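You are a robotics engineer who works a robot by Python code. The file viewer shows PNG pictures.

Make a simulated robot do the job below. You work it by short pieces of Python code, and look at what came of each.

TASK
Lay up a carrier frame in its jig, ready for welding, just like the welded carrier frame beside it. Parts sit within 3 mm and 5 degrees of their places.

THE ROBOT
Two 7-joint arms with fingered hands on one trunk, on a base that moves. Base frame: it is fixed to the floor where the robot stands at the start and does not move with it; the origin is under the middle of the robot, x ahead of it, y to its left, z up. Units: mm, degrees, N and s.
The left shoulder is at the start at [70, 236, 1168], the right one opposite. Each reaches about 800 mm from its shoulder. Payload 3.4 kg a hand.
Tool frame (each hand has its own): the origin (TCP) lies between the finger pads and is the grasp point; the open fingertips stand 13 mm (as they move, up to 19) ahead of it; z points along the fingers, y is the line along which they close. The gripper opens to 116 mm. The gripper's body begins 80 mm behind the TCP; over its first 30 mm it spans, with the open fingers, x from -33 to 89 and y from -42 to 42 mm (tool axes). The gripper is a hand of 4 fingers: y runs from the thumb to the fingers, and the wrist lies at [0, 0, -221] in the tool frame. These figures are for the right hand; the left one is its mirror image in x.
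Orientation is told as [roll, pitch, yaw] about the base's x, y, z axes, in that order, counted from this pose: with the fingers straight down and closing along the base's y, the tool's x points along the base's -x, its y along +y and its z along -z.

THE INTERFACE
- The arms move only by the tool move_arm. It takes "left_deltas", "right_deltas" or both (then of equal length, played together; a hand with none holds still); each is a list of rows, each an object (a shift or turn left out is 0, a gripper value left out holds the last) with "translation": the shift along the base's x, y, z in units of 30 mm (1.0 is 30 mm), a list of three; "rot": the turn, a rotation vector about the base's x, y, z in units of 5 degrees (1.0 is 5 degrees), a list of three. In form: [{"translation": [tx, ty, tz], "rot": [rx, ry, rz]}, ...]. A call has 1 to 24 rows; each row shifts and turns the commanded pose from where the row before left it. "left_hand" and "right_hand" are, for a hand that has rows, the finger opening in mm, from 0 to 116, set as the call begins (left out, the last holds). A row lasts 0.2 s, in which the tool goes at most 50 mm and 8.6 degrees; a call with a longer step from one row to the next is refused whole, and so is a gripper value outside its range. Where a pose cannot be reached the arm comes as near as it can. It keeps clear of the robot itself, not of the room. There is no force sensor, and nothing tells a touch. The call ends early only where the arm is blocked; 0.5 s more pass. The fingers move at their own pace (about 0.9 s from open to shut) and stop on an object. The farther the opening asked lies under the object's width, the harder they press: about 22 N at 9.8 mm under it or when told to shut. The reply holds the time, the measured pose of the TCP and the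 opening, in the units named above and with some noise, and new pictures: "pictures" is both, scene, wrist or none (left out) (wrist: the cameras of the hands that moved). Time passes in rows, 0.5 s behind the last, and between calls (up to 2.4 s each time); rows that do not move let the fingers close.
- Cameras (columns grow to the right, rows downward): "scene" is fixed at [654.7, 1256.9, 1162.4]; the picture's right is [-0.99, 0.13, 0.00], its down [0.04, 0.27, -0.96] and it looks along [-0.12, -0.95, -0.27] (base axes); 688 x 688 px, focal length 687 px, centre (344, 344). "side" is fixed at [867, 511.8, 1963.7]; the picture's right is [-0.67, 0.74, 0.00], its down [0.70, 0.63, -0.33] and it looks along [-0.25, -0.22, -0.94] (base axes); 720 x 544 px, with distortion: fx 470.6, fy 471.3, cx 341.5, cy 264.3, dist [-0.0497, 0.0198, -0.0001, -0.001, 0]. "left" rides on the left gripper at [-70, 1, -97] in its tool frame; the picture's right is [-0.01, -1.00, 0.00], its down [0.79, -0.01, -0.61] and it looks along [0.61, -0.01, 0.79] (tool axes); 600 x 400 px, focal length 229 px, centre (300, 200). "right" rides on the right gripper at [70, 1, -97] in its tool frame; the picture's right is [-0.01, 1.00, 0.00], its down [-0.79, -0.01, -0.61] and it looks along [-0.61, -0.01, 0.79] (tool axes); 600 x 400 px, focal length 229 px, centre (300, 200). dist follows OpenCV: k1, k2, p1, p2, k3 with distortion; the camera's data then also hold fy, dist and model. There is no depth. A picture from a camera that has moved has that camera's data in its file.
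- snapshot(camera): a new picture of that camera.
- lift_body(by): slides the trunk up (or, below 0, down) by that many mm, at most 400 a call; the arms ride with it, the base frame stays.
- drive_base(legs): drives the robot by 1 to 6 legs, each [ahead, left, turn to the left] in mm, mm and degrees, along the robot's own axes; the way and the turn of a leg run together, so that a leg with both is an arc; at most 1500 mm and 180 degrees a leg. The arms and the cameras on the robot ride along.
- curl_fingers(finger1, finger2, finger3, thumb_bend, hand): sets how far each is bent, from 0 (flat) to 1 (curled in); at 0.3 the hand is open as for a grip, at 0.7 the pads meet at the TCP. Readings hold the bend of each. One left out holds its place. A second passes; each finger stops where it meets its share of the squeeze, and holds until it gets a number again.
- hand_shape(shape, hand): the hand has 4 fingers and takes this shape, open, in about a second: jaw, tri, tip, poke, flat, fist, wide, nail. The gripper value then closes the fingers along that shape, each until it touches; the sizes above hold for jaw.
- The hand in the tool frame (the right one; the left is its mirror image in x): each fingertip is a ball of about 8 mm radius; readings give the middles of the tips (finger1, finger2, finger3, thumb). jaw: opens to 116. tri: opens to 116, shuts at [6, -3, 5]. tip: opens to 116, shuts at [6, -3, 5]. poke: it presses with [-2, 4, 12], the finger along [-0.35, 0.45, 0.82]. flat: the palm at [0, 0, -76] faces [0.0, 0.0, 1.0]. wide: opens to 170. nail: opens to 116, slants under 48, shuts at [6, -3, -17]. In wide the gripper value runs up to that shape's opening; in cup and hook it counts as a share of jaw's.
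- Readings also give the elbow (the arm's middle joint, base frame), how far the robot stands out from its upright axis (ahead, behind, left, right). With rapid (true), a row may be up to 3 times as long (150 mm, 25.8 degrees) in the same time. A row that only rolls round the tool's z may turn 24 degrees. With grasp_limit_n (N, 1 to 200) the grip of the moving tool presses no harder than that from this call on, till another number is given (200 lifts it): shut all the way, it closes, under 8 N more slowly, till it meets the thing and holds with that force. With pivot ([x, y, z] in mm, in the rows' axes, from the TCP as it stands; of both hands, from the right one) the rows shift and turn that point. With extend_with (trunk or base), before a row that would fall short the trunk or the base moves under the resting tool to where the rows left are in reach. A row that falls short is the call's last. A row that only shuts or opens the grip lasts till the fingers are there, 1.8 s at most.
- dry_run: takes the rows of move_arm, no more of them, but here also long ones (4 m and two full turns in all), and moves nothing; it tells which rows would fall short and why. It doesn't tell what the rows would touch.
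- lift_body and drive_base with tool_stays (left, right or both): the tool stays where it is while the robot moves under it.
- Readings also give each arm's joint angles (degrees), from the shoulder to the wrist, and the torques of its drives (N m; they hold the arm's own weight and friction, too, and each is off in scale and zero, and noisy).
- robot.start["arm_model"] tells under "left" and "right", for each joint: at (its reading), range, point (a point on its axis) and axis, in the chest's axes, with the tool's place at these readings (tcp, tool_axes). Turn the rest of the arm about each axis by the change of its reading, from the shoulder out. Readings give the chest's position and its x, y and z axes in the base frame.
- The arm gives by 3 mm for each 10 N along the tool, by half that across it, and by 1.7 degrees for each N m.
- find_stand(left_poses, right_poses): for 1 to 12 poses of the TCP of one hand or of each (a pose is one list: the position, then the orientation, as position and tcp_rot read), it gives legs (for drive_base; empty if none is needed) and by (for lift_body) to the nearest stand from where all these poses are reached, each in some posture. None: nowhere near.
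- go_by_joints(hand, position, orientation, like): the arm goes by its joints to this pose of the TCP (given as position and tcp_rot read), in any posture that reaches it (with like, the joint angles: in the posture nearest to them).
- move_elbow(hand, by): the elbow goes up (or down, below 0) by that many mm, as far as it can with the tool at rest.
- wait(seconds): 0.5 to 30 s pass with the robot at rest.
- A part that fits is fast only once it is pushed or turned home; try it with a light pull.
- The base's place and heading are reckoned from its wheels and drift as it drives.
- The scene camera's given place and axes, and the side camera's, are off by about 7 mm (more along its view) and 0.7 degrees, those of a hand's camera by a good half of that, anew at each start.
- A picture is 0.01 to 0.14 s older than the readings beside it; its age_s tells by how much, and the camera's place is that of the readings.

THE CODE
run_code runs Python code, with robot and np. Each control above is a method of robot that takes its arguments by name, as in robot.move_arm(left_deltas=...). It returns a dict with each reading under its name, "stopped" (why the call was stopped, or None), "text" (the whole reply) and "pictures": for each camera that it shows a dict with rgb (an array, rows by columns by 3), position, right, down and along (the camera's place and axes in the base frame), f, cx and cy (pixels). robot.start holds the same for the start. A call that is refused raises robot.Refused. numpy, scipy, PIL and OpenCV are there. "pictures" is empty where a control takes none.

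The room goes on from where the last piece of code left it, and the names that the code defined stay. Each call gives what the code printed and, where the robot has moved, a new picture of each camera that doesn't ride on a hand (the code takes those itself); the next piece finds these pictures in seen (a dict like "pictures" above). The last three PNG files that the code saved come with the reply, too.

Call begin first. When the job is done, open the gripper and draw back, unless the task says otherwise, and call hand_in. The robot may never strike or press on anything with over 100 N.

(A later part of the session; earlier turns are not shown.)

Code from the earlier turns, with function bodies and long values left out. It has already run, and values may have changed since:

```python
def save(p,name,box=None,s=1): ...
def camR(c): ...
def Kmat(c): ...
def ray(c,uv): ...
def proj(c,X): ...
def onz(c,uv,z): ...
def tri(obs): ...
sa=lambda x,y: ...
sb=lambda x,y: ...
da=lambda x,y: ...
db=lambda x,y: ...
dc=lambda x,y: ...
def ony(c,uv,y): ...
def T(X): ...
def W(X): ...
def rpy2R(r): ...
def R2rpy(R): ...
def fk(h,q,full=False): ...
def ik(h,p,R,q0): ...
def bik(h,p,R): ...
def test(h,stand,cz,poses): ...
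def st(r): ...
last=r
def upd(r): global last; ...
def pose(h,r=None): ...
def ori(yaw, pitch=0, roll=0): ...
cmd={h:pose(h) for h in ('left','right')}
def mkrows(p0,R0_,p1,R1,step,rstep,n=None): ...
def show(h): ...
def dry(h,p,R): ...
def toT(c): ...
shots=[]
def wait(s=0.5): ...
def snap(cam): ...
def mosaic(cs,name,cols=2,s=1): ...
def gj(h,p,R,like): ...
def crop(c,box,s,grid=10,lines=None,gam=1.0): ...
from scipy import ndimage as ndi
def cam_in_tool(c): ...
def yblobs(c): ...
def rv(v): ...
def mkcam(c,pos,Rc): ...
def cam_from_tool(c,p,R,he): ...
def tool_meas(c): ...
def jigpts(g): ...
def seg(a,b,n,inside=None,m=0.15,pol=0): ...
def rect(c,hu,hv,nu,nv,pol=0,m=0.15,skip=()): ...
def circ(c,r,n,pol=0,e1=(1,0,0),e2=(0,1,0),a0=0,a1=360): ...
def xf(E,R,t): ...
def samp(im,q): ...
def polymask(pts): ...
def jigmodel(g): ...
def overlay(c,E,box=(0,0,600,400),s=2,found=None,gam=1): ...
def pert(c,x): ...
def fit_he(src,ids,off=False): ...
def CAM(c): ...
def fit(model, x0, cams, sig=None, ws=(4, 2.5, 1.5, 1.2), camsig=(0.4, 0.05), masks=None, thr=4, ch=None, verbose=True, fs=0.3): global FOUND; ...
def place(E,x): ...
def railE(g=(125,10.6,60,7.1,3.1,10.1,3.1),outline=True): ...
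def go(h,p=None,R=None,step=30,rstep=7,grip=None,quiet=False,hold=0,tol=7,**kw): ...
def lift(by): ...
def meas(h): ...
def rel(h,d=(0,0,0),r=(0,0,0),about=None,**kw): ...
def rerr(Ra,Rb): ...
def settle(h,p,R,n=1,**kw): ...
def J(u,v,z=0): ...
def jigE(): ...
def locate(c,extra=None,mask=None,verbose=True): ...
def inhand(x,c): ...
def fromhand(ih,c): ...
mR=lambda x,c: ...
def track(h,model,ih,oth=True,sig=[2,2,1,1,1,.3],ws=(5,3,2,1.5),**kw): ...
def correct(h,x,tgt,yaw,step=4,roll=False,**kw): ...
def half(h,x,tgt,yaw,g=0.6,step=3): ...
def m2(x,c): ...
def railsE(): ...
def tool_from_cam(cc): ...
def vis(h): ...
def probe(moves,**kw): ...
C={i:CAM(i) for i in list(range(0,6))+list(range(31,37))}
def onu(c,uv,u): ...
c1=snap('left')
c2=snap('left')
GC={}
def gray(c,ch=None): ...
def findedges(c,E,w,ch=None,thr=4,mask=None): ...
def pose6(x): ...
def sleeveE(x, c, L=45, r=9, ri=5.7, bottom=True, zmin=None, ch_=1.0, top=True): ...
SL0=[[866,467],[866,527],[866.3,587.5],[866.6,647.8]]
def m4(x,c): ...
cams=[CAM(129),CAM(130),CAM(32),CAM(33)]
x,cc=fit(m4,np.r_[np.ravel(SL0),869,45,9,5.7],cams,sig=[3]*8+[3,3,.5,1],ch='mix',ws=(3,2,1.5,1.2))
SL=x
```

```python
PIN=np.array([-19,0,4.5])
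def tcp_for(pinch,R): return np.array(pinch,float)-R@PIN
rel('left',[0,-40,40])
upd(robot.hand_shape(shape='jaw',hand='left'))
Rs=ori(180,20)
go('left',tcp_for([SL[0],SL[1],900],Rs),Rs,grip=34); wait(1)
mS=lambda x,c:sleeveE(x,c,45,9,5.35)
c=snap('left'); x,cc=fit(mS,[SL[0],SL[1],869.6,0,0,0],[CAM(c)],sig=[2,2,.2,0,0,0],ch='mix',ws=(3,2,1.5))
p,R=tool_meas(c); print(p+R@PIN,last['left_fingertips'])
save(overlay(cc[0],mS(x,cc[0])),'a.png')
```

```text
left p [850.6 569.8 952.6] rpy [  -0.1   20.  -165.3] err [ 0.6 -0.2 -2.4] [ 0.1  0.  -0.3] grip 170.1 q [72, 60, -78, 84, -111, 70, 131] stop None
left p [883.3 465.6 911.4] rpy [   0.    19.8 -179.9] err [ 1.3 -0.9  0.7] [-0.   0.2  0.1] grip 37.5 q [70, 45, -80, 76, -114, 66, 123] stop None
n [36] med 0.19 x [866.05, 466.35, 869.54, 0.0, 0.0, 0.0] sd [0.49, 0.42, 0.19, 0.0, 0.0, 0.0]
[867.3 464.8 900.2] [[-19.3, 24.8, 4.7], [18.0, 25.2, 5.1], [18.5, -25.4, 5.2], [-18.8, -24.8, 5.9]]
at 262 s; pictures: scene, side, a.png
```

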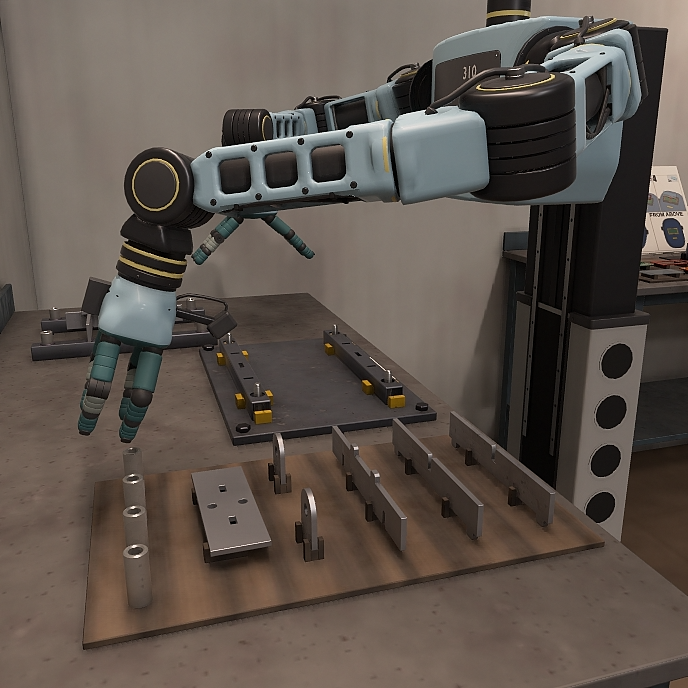

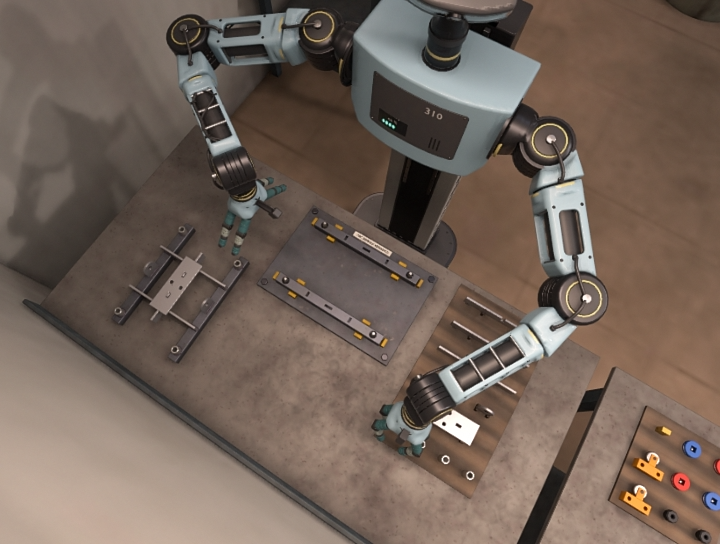

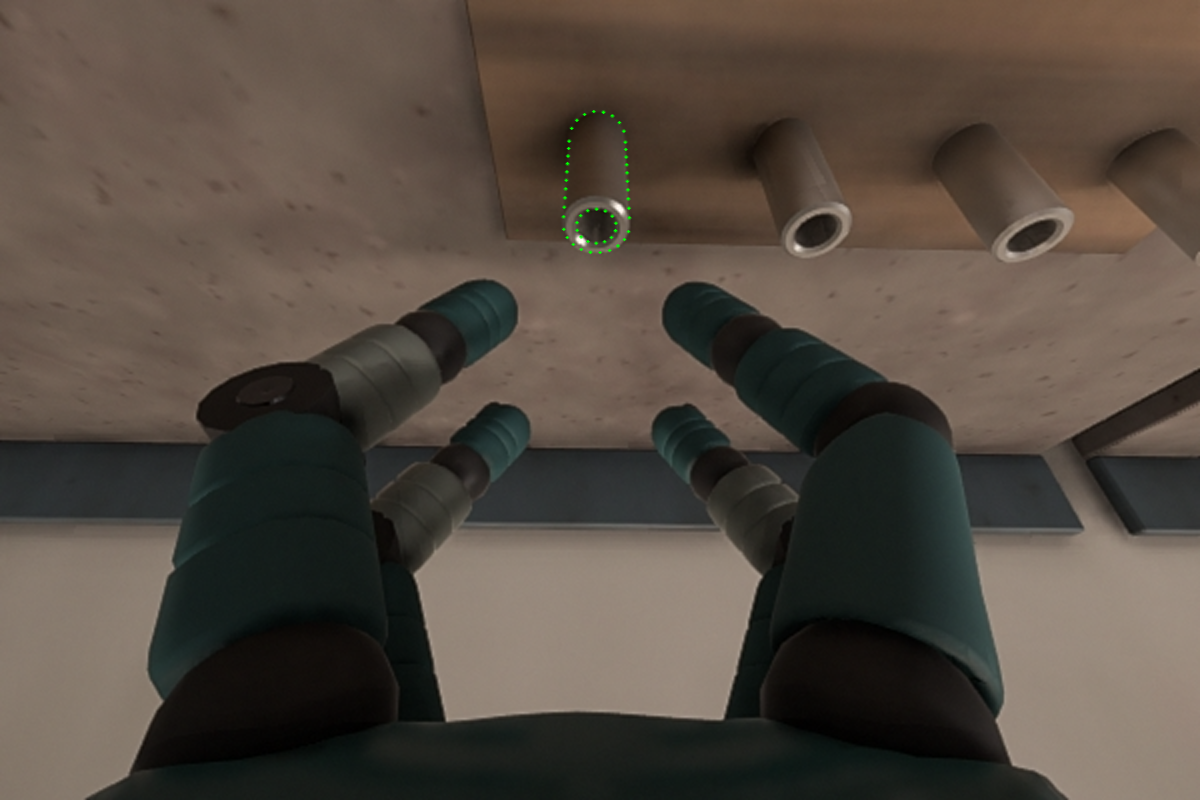

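```python
def sl_seen(c,x0,**kw):
    x,cc=fit(mS,x0,[CAM(c)],sig=[2,2,.1,0,0,0],ch='mix',ws=(4,3,2,1.5),verbose=False,**kw); return x,cc
def center_pinch(x,z,n=3):
    for k in range(n):
        c=snap('left'); x,cc=sl_seen(c,x); p,R=tool_meas(c); d=np.r_[x[:2],z]-(p+R@PIN); print('pinch err',np.round(-d,2).tolist())
        if np.abs(d).max()<0.7: break
        rel('left',d,step=8,quiet=True)
    return x,cc
x,cc=center_pinch(x,878,1)
x,cc=center_pinch(x,861.6,4)
a=overlay(cc[0],mS(x,cc[0]),(200,50,400,250),3)
go('left',grip=24,hold=4,quiet=True); print(last['left_grip_width'],last['left_fingertips'])
go('left',grip=8,hold=5,quiet=True,grasp_limit_n=16); print(last['left_grip_width'],last['left_fingertips'])
c=snap('left'); x,cc=fit(mS,x,[CAM(c)],sig=[2,2,.3,0,3,3],ch='mix',ws=(4,3,2,1.5)); ih=inhand(x,c); print(ih[0])
mosaic([a,overlay(cc[0],mS(x,cc[0]),(200,50,400,250),3)],'a.png')
```

```text
pinch err [1.21, -1.51, 22.24]
pinch err [-0.86, -0.33, 17.78]
pinch err [0.68, -0.16, -1.64]
pinch err [-0.15, -0.91, 1.91]
pinch err [-0.61, 0.41, -0.83]
22.5 [[-19.2, 19.8, 4.7], [19.2, 19.9, 4.5], [19.1, -20.2, 5.0], [-19.2, -20.4, 4.7]]
12.6 [[-18.9, 13.9, 5.0], [19.1, 6.5, 0.6], [19.3, -6.3, 1.2], [-19.8, -13.8, 3.7]]
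n [46] med 0.18 x [863.99, 468.54, 869.5, 0.0, 0.03, -2.78] sd [0.58, 0.41, 0.27, 0.0, 0.23, 0.38]
[-17.3  -0.   -4.3]
at 269 s; pictures: scene, side, a.png
```

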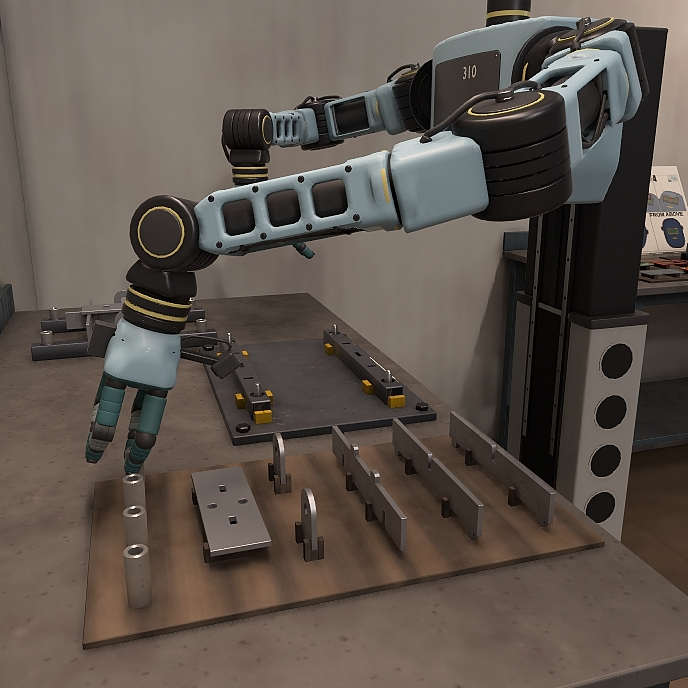

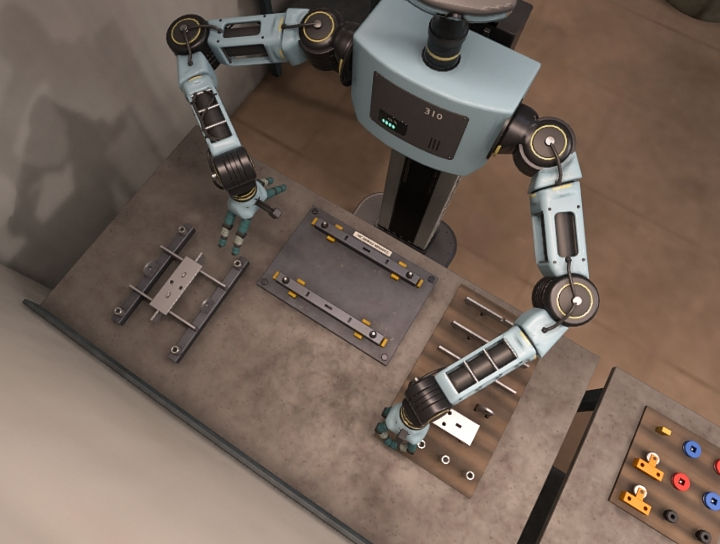

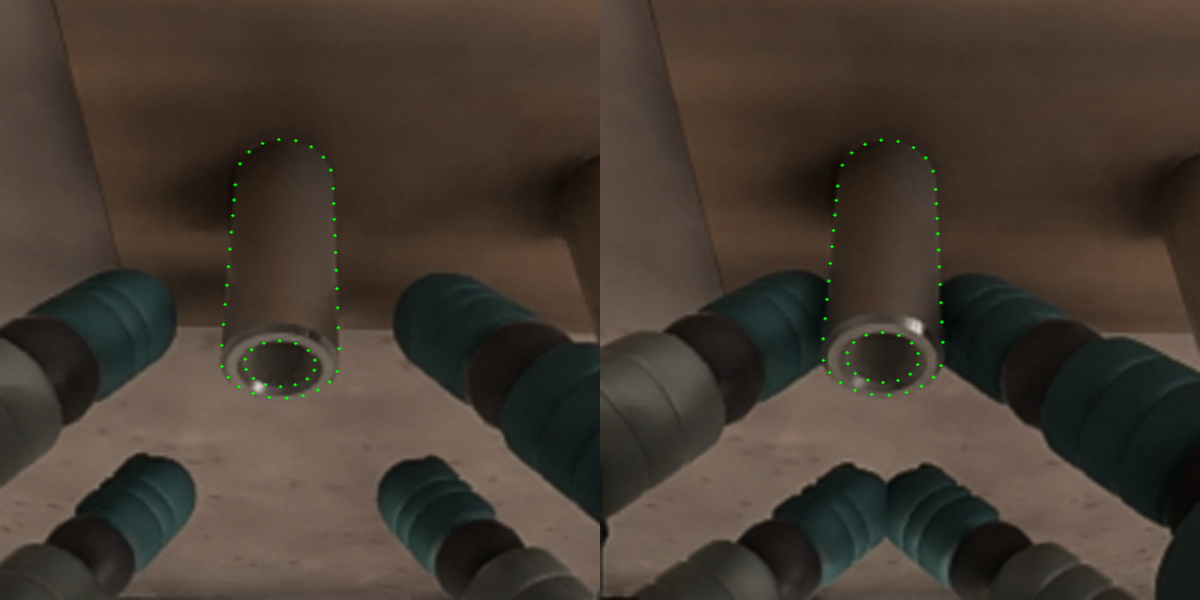

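```python
for c in shots[-7:]:
    xx,_=sl_seen(c,[866,467,869.6,0,0,0]); print(c['id'],np.round(xx[:2],2).tolist(),c['tcp'][0],tool_meas(c)[0],c['cmd'][0],c['all']['chest position'])
rel('left',[0,0,8],step=4,quiet=True); rel('left',[0,0,25],step=8)
def trackS(ih,oth=False,**kw):
    c=snap('left'); cams=[CAM(c)]
    x,cc=fit(mS,fromhand(ih,c),cams,sig=[.7,.7,.7,0,3,3],ch='mix',ws=(4,3,2,1.5),**kw); ih=inhand(x,c); print(' inhand',np.round(ih[0],2).tolist(),last['left_fingertips']); return x,ih,cc
x,ih,cc=trackS(ih)
save(overlay(cc[0],mS(x,cc[0]),(200,50,400,250),3),'a.png')
```

```text
131 [866.05, 466.37] [883.5 465.7 911.4] [883.6 464.9 910.9] [882.  466.5 910.7] [226.9, 225.7, 1233.9]
132 [866.03, 466.36] [883.5 465.7 911.4] [883.6 464.9 910.9] [882.  466.5 910.7] [226.9, 225.7, 1233.9]
133 [866.1, 466.91] [881.3 466.8 890. ] [881.6 466.6 890.1] [880.8 468.  888.5] [226.9, 225.7, 1233.9]
134 [865.78, 466.76] [882.3 466.1 870.6] [882.9 466.6 870.6] [881.7 468.3 870.7] [226.9, 225.7, 1233.9]
135 [866.33, 466.77] [881.8 466.2 874.3] [882.6 465.9 874.2] [881.  468.5 872.3] [226.9, 225.7, 1233.9]
136 [865.64, 467.77] [881.6 468.8 871. ] [881.4 468.2 871.5] [881.2 469.4 870.4] [226.9, 225.7, 1233.9]
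137 [865.82, 468.5] [881.9 469.1 870.9] [881.8 468.6 871.3] [881.8 469.  871.3] [227.0, 225.7, 1233.9]
left p [881.9 468.4 903.9] rpy [   0.1   19.9 -179.8] err [ 0.2 -0.6 -0.4] [-0.1  0.1  0.2] grip 12.7 q [69, 45, -79, 76, -114, 65, 123] stop None
n [45] med 0.14 x [864.27, 468.26, 902.91, 0.01, 0.35, -1.78] sd [0.47, 0.36, 0.45, 0.0, 0.23, 0.37]
 inhand [-17.41, 0.01, -4.7] [[-18.9, 13.9, 5.0], [19.1, 6.5, 0.6], [19.3, -6.3, 1.2], [-19.8, -13.8, 3.7]]
at 271 s; pictures: scene, side, a.png
```

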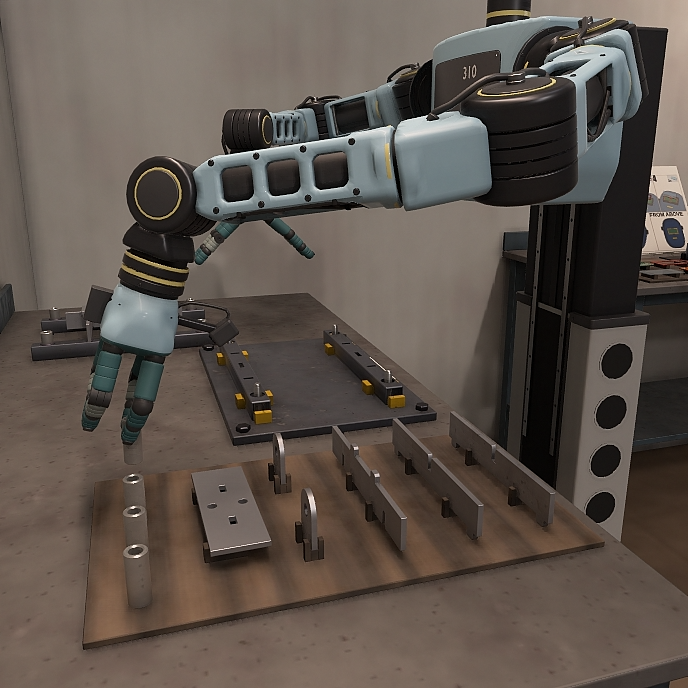

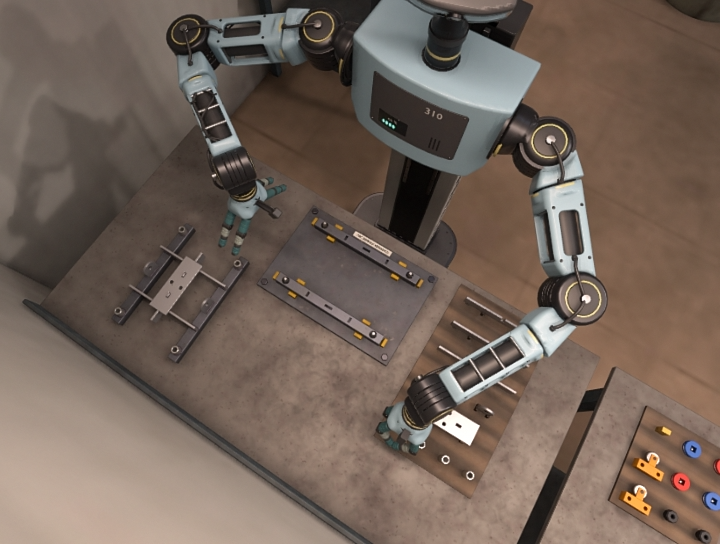

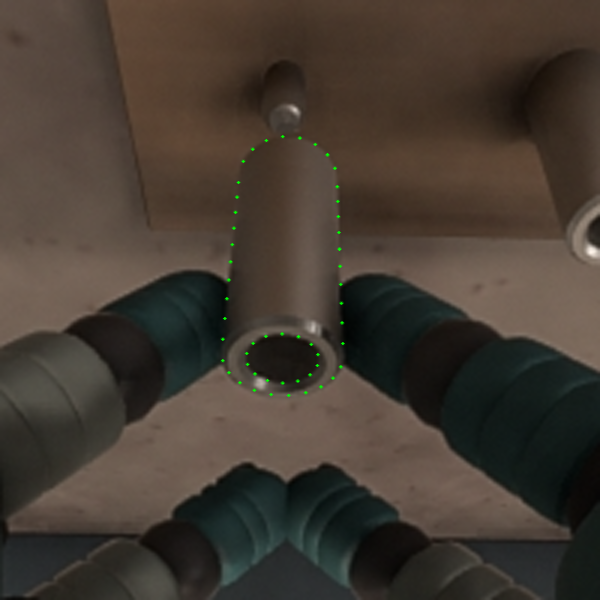

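```python
def obj_goto(h,ih,top,Robj,**kw):
    R=Robj@ih[1].T; p=np.array(top,float)-R@ih[0]; return go(h,p,R,**kw)
def upright(ih,yaw,pitch=20):
    # tool orientation near ori(yaw,pitch) that makes the held part's z vertical
    R=ori(yaw,pitch); z=R@ih[1][:,2]; a=np.cross(z,[0,0,1.]); return rv(np.degrees(a))@R
go('right',[620,-130,980],ori(0))
rel('left',[0,0,50],step=15)
R=upright(ih,150); go('left',np.array([740,330,960])-R@ih[0],R,step=25)
pin=J(87.5,-125); R=upright(ih,120); go('left',pin+[0,0,935]-R@ih[0],R,step=25); wait(0.5)
x,ih,cc=trackS(ih); print(pin)
save(overlay(cc[0],np.vstack([mS(x,cc[0]),jigE(),railsE()])),'a.png')
```

```text
right p [ 621.4 -130.7  979.5] rpy [ 0.2  0.  -0.2] err [ 1.4 -0.7 -0.5] [ 0.2 -0.  -0.2] grip 170.1 q [69, 84, -75, 129, 85, -87, -45] stop None
left p [881.3 467.4 954.7] rpy [   0.1   19.9 -179.9] err [-0.5 -1.6  0.4] [-0.1  0.1  0.1] grip 11.9 q [74, 48, -79, 79, -111, 70, 123] stop None
left p [757.4 318.4 961.3] rpy [  0.8  17.8 150.3] err [ 1.8 -2.6  0.3] [-0.1  0.4  0. ] grip 10.8 q [73, 49, -81, 110, -111, 74, 122] stop None
left p [719.2  44.1 935.4] rpy [  0.6  18.1 120.1] err [ 0.8 -3.5 -0.6] [-0.   0.1 -0.1] grip 10.8 q [73, 2, -86, 80, -112, 72, 109] stop None
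n [46] med 0.17 x [710.44, 60.9, 935.28, -60.16, -1.45, -1.45] sd [0.39, 0.45, 0.45, 0.0, 0.24, 0.37]
 inhand [-18.25, -0.5, -4.75] [[-18.0, 13.6, 3.7], [18.8, 5.4, 2.8], [19.5, -7.2, 2.1], [-19.2, -14.3, 4.7]]
[709.4  63.2   0. ]
at 283 s; pictures: scene, side, a.png
```

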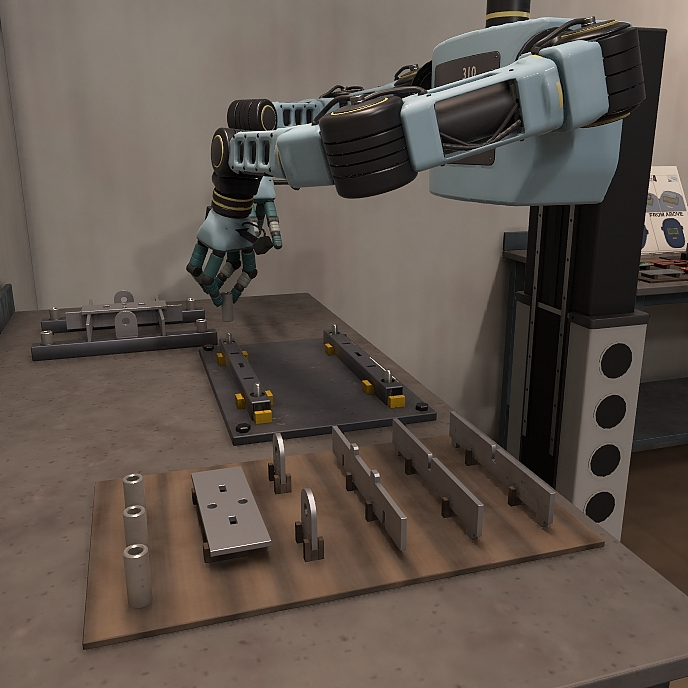

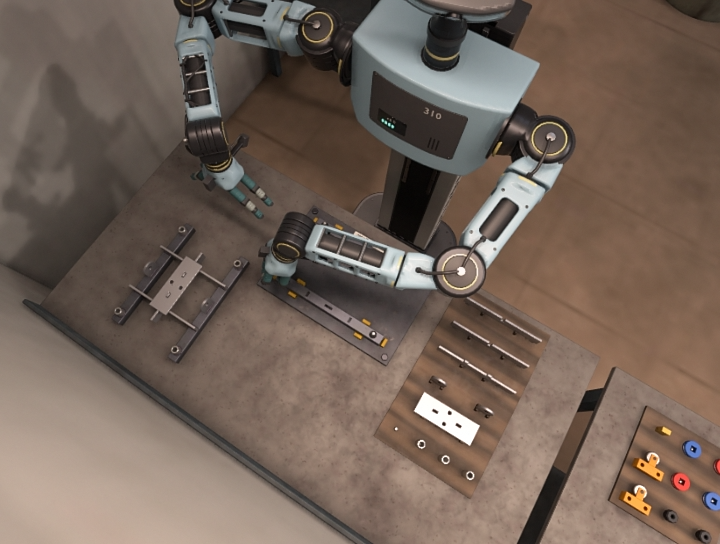

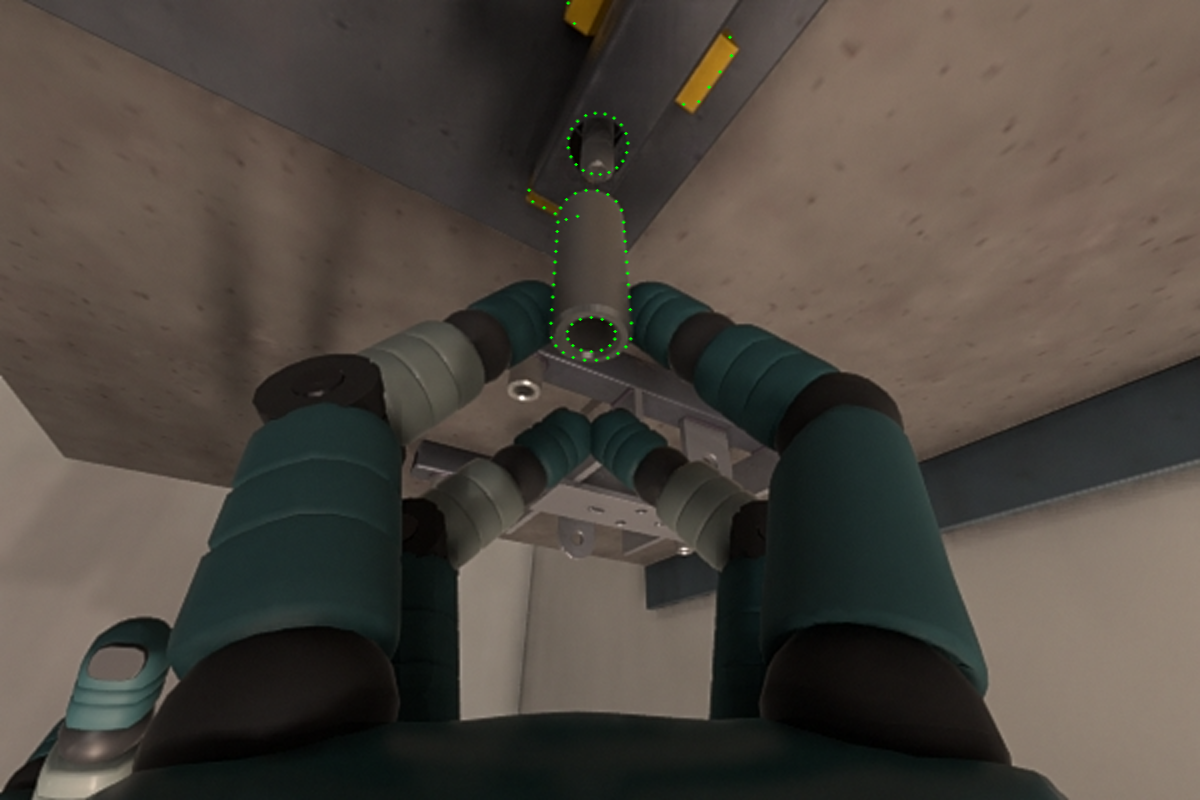

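```python
go('right',[605,-75,935],ori(50,-10)); wait(0.5)
def loc(c,mask=None,verbose=False):
    E=np.vstack([jigE(),railsE()])
    x,cs_=fit(lambda x,c:E,[0],[CAM(c)],sig=[1],ws=(3,2,1.2),ch=0,thr=7,verbose=False,camsig=(0.6,0.05),masks=None if mask is None else [mask])
    if verbose: print(' loc',c['cam'],len(FOUND[0]),np.round(cs_[0]['position']-CAM(c)['position'],2).tolist())
    return cs_[0]
def trackS2(ih,oth=True,zmin=None,img=True):
    c=snap('left'); cams=[loc(c,verbose=True)]
    if oth: cams.append(loc(snap('right'),verbose=True))
    p,R=tool_from_cam(cams[0]); Rx=R@ih[1]; z=Rx[:,2]
    x0=np.r_[p+R@ih[0],0,np.degrees(-z[1]),np.degrees(z[0])]
    m=lambda x,c:sleeveE(x,c,45,9,5.35,zmin=zmin)
    x,cc=fit(m,x0,cams,sig=[1,1,1,0,3,3],ch='mix',ws=(4,3,2,1.5),camsig=(0.2,0.02),verbose=False)
    Rx,t=pose6(x); ih=(R.T@(t-p),R.T@Rx); bot=t-45*Rx[:,2]
    print('top',np.round(t-pin,2).tolist(),'bot',np.round(bot-pin,2).tolist(),'tilt',np.round(x[4:],1).tolist(),'inhand',np.round(ih[0],2).tolist(),'n',[len(f) for f in FOUND])
    if img:
        ims=[]
        for k in cc:
            q=proj(k,t-25*Rx[:,2])[0].astype(int); q=np.clip(q,[70,80],[530,320]); ims.append(overlay(k,np.vstack([m(x,k),railsE()]),(q[0]-70,q[1]-80,q[0]+70,q[1]+80),5,gam=0.7))
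        mosaic(ims,'a.png')
    return x,ih,bot
x,ih,bot=trackS2(ih)
```

```text
right p [607.2 -74.  935.2] rpy [ -0.1 -10.1  50. ] err [2.2 1.  0.2] [ 0.  -0.1 -0. ] grip 170.1 q [61, 85, -78, 137, 75, -70, -87] stop None
 loc left 25 [-0.51, 0.32, -0.17]
 loc right 109 [-0.76, -0.4, 0.06]
top [0.2, -1.06, 935.73] bot [-0.1, -2.91, 890.77] tilt [-2.4, 0.4] inhand [-18.89, -0.73, -5.57] n [43, 42]
at 286 s; pictures: scene, side, a.png
```

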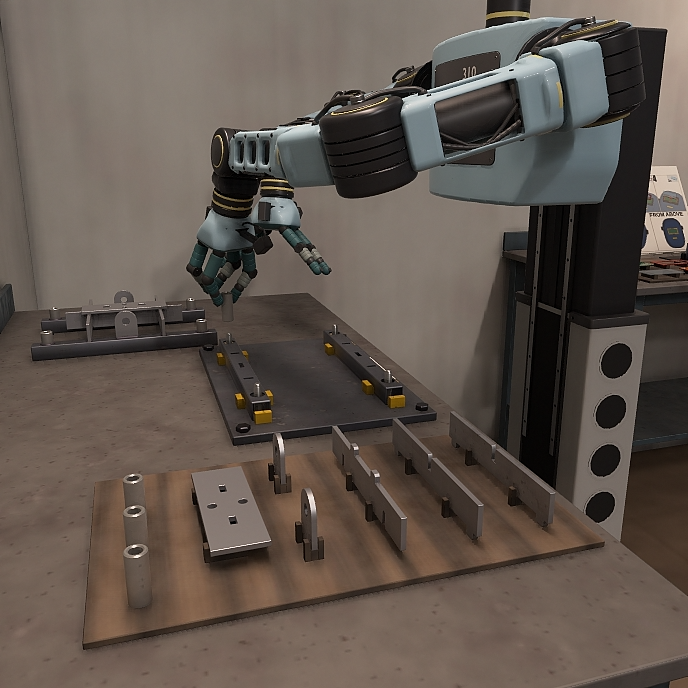

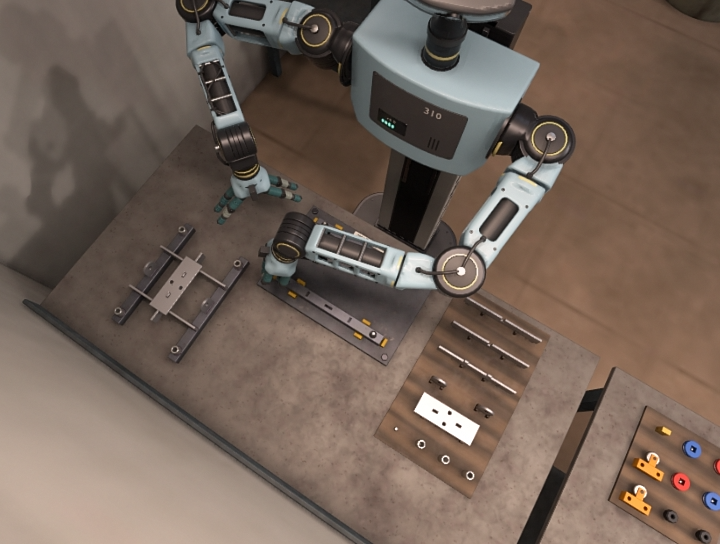

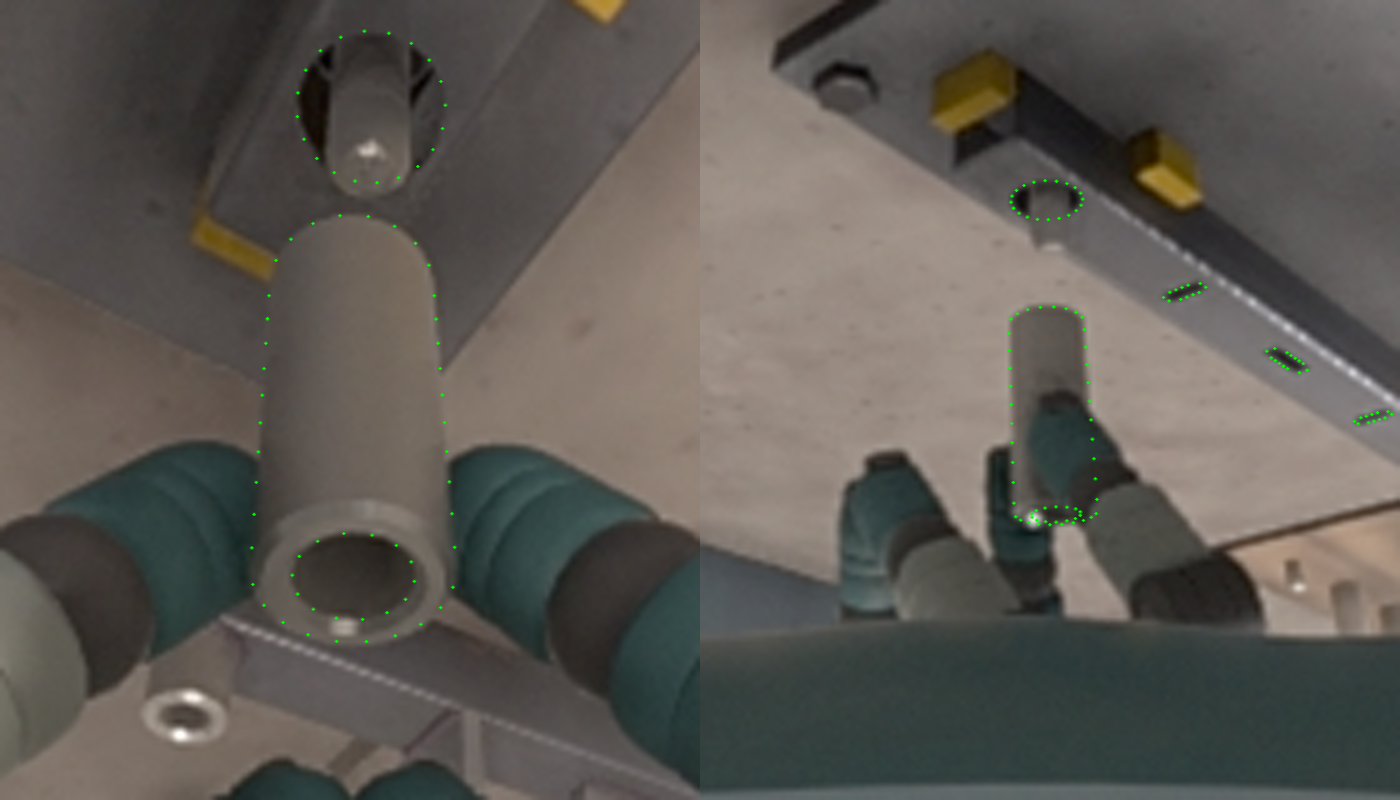

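```python
def sl_move(x,bot,z,g=1.0,gr=1.0,step=4):
    d=np.r_[(pin[:2]-bot[:2])*g,z-bot[2]]
    rel('left',d,[-x[4]*gr,-x[5]*gr,0],about=bot,step=step,quiet=True)
sl_move(x,bot,878); x,ih,bot=trackS2(ih)
sl_move(x,bot,874,g=0.8,gr=0.7); x,ih,bot=trackS2(ih)
```

```text
loc left 20 [-0.9, -0.4, 0.31]
 loc right 109 [-0.78, -0.4, -0.03]
top [-0.41, 2.02, 923.1] bot [-0.02, 1.42, 878.11] tilt [-0.8, -0.5] inhand [-19.28, -0.74, -6.03] n [45, 44]
 loc left 19 [-0.81, -0.58, 0.2]
 loc right 109 [-0.75, -0.45, -0.08]
top [0.08, 0.45, 918.96] bot [0.04, 0.41, 873.96] tilt [-0.0, 0.1] inhand [-19.19, -0.75, -5.77] n [47, 43]
at 288 s; pictures: scene, side, a.png
```

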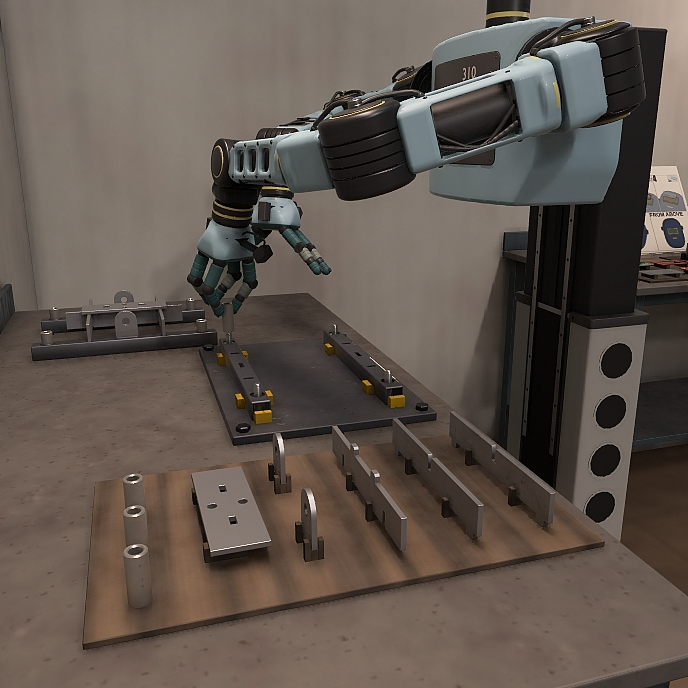

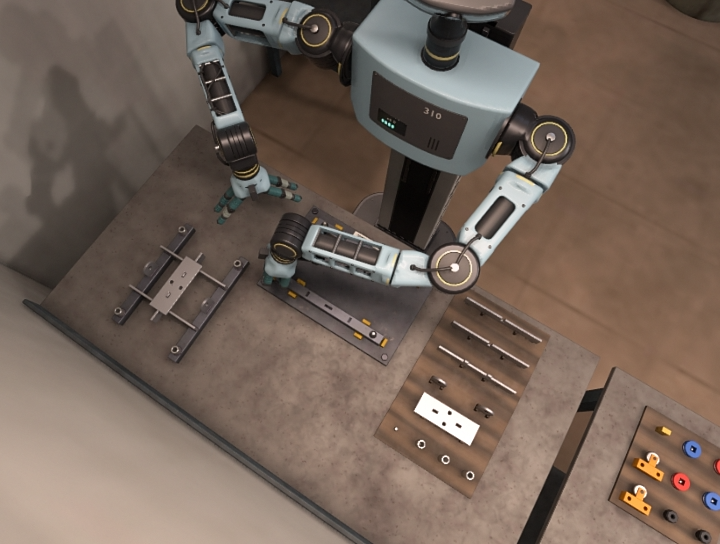

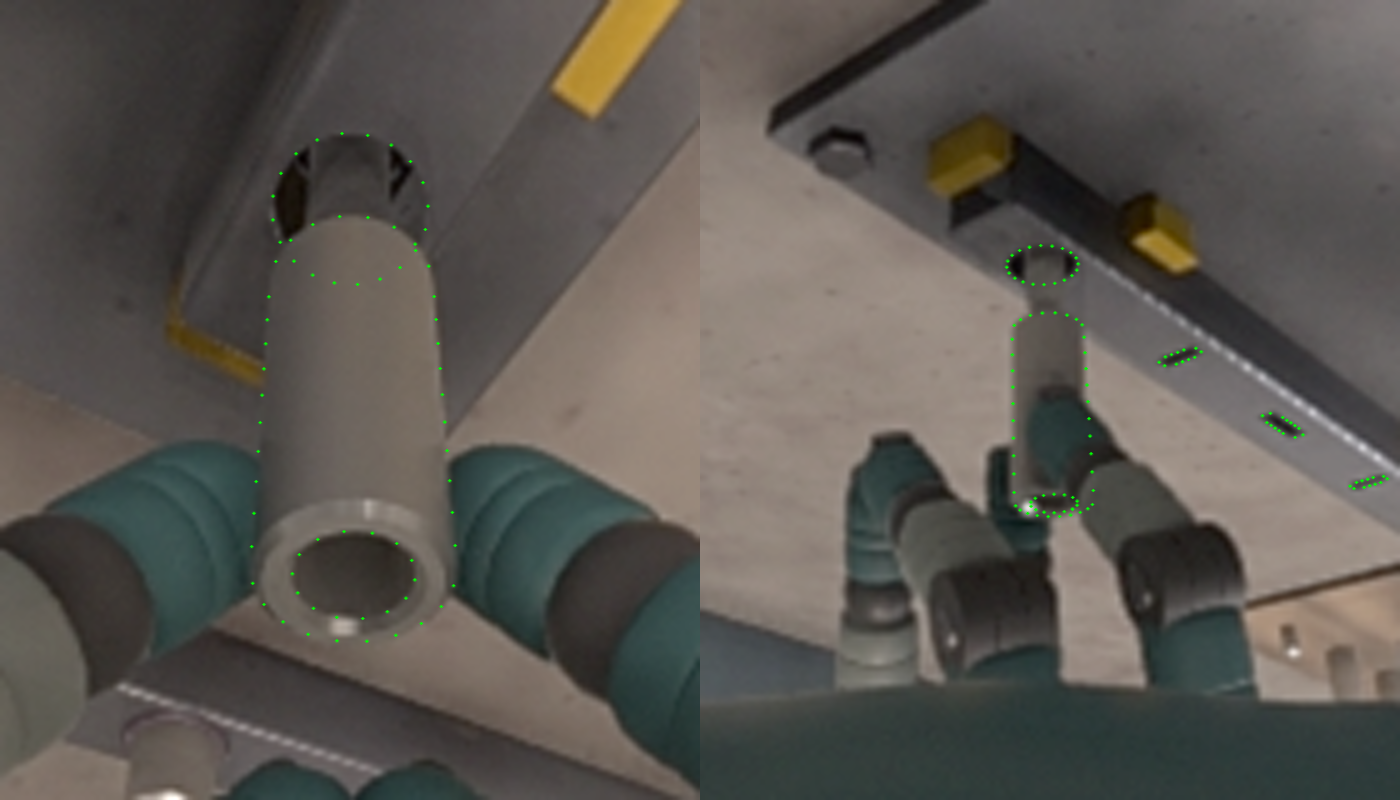

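```python
def sl_down(zs,x,ih,bot):
    for z in zs:
        rel('left',[0,0,z-bot[2]],step=2.5,quiet=True)
        ih0=ih; x,ih,bot=trackS2(ih,zmin=None if z>858 else 45-(857-z)); print('   tq',last['left_joint torques'])
        if abs(bot[2]-z)>2 or np.abs(x[4:]).max()>4: print('CHECK'); break
    return x,ih,bot
_loc=loc
def loc(c,mask=None,verbose=False): return _loc(c,mask,False)
x,ih,bot=sl_down([866,859,852,844,837],x,ih,bot)
```

```text
top [0.52, -0.39, 909.93] bot [0.35, -0.27, 864.93] tilt [0.1, 0.2] inhand [-19.29, -0.77, -6.04] n [48, 41]
   tq [12.57, -1.72, 6.4, 2.21, -0.1, -0.21, -0.06]
top [0.18, -0.71, 904.23] bot [0.04, -0.42, 859.23] tilt [0.4, 0.2] inhand [-19.25, -0.7, -5.88] n [50, 40]
   tq [12.46, -1.08, 6.14, 2.22, -0.11, -0.25, -0.09]
top [-0.44, 0.82, 897.29] bot [0.23, -0.26, 852.31] tilt [-1.4, -0.9] inhand [-19.55, -0.74, -5.88] n [41, 36]
   tq [12.37, -1.11, 6.12, 2.7, -0.12, -0.25, -0.02]
top [-0.28, -0.22, 889.64] bot [0.12, -0.76, 844.64] tilt [-0.7, -0.5] inhand [-19.39, -0.74, -5.75] n [43, 32]
   tq [12.17, -1.25, 6.1, 2.77, -0.1, -0.26, -0.01]
top [0.09, 0.19, 882.22] bot [0.39, -0.41, 837.23] tilt [-0.8, -0.4] inhand [-19.54, -0.68, -6.22] n [43, 31]
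   tq [12.39, -1.21, 6.08, 2.25, -0.16, -0.29, -0.09]
at 294 s; pictures: scene, side, a.png
```

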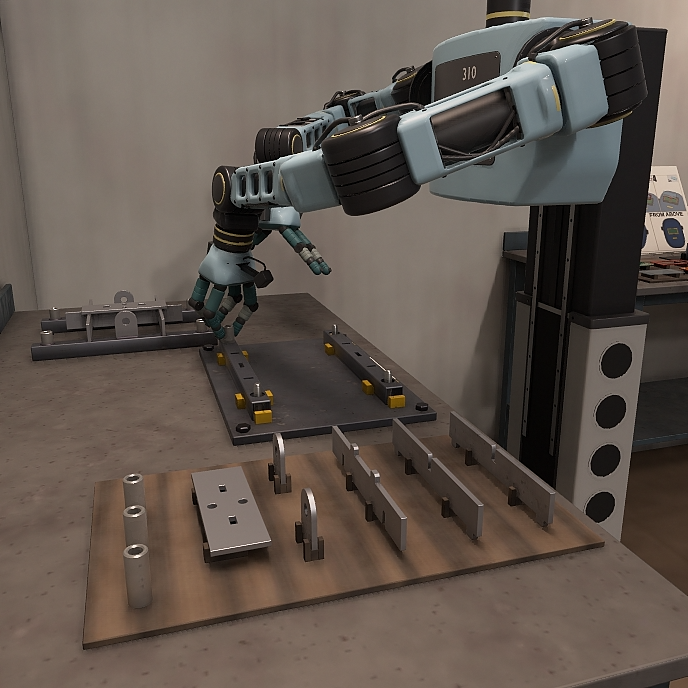

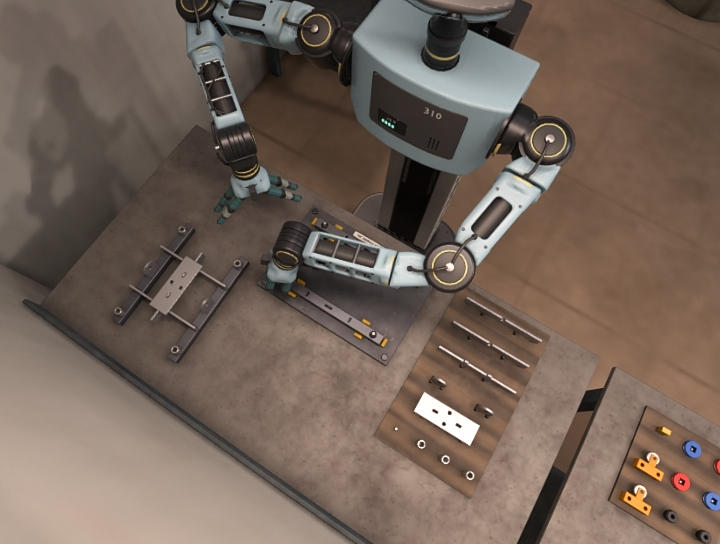

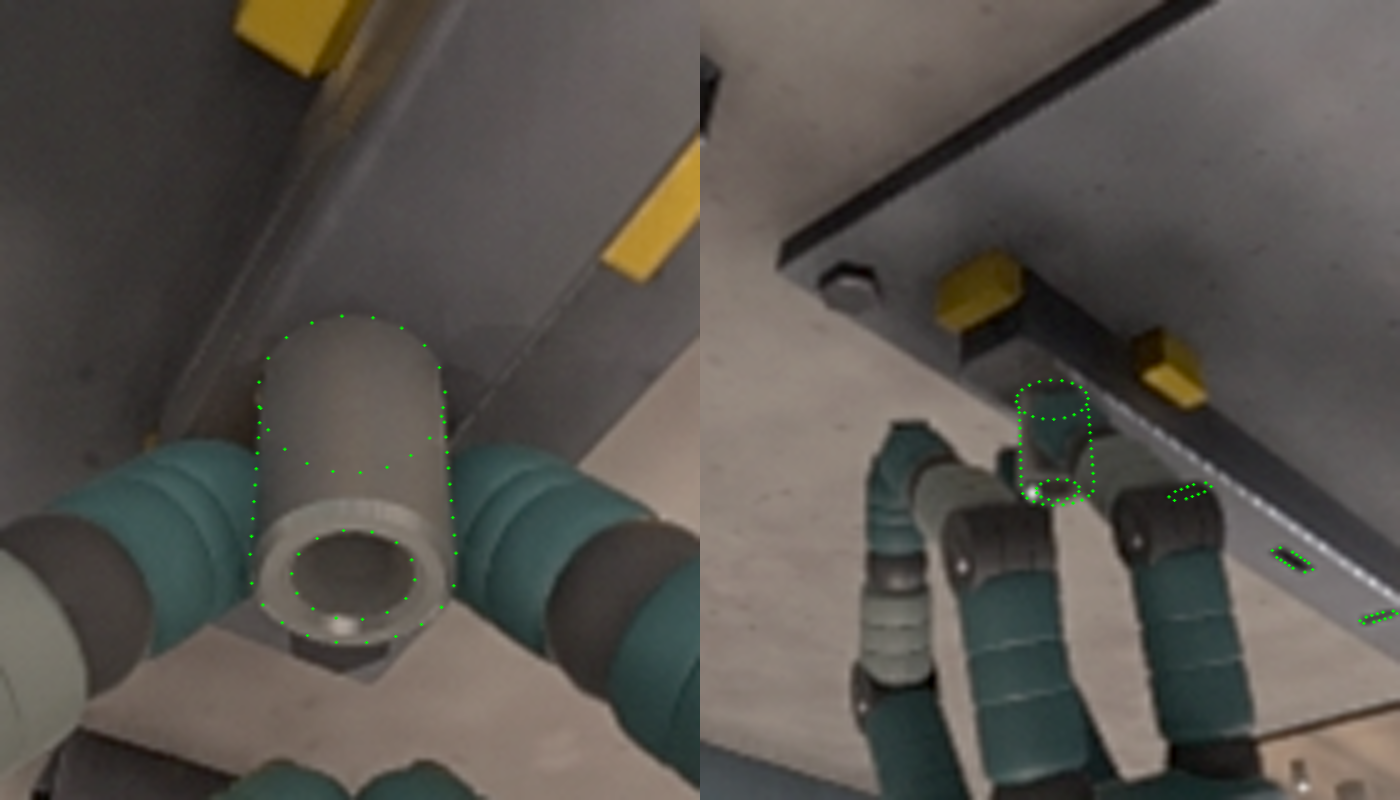

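```python
x,ih,bot=sl_down([832],x,ih,bot)
go('left',grip=22,hold=2,quiet=True); go('left',grip=34,hold=2,quiet=True)
rel('left',[0,0,35],step=8)
def sl_check(pin,oth=True):
    cams=[loc(snap('left'))]+([loc(snap('right'))] if oth else [])
    m=lambda x,c:sleeveE(x,c,45,9,5.35,zmin=18)
    x,cc=fit(m,[pin[0],pin[1],876,0,0,0],cams,sig=[.5,.5,3,0,.5,.5],ch='mix',ws=(4,3,2,1.5),camsig=(0.2,0.02)); print('sleeve top',np.round(x[:3]-pin,2).tolist())
    ims=[]
    for k in cc:
        q=proj(k,x[:3])[0].astype(int); q=np.clip(q,[70,80],[530,320]); ims.append(overlay(k,np.vstack([m(x,k),railsE()]),(q[0]-70,q[1]-80,q[0]+70,q[1]+80),5,gam=0.7))
    mosaic(ims,'a.png')
sl_check(pin)
# welded frame's sleeves for comparison
def mref(x,c):
    E=[sleeveE([x[2*i],x[2*i+1],x[8],0,0,0],c,45,9,5.35,zmin=16) for i in range(4)]
    return np.vstack(E)
xr,cc=fit(mref,[738,-60,989,-61,737,-235,988,-236,862],[CAM(0),CAM(1),CAM(2)],sig=[3]*9,ch='mix',ws=(4,3,2,1.5))
save(overlay(cc[2],mref(xr,cc[2]),(130,90,480,290),4),'b.png')
```

```text
top [0.34, -0.08, 877.19] bot [1.6, -1.76, 832.24] tilt [-2.1, -1.6] inhand [-19.23, -0.71, -5.48] n [44, 31]
   tq [12.04, -1.47, 5.87, 2.37, -0.11, -0.15, -0.1]
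left p [720.4  45.8 912.2] rpy [ -1.   15.7 119.7] err [ 1.9 -1.3  1.1] [-0.1  0.  -0. ] grip 33.3 q [72, -1, -89, 76, -114, 72, 108] stop None
n [43, 36] med 0.19 x [709.64, 63.05, 876.31, 0.0, -0.1, -0.19] sd [0.19, 0.21, 0.3, 0.0, 0.46, 0.42]
sleeve top [0.25, -0.11, 876.31]
n [152, 66, 140] med 0.25 x [737.73, -60.96, 989.04, -60.48, 738.06, -237.38, 989.29, -236.51, 862.01] sd [0.33, 0.31, 0.57, 0.3, 0.31, 0.45, 0.59, 0.45, 0.51]
at 299 s; pictures: scene, side, a.png, b.png
```

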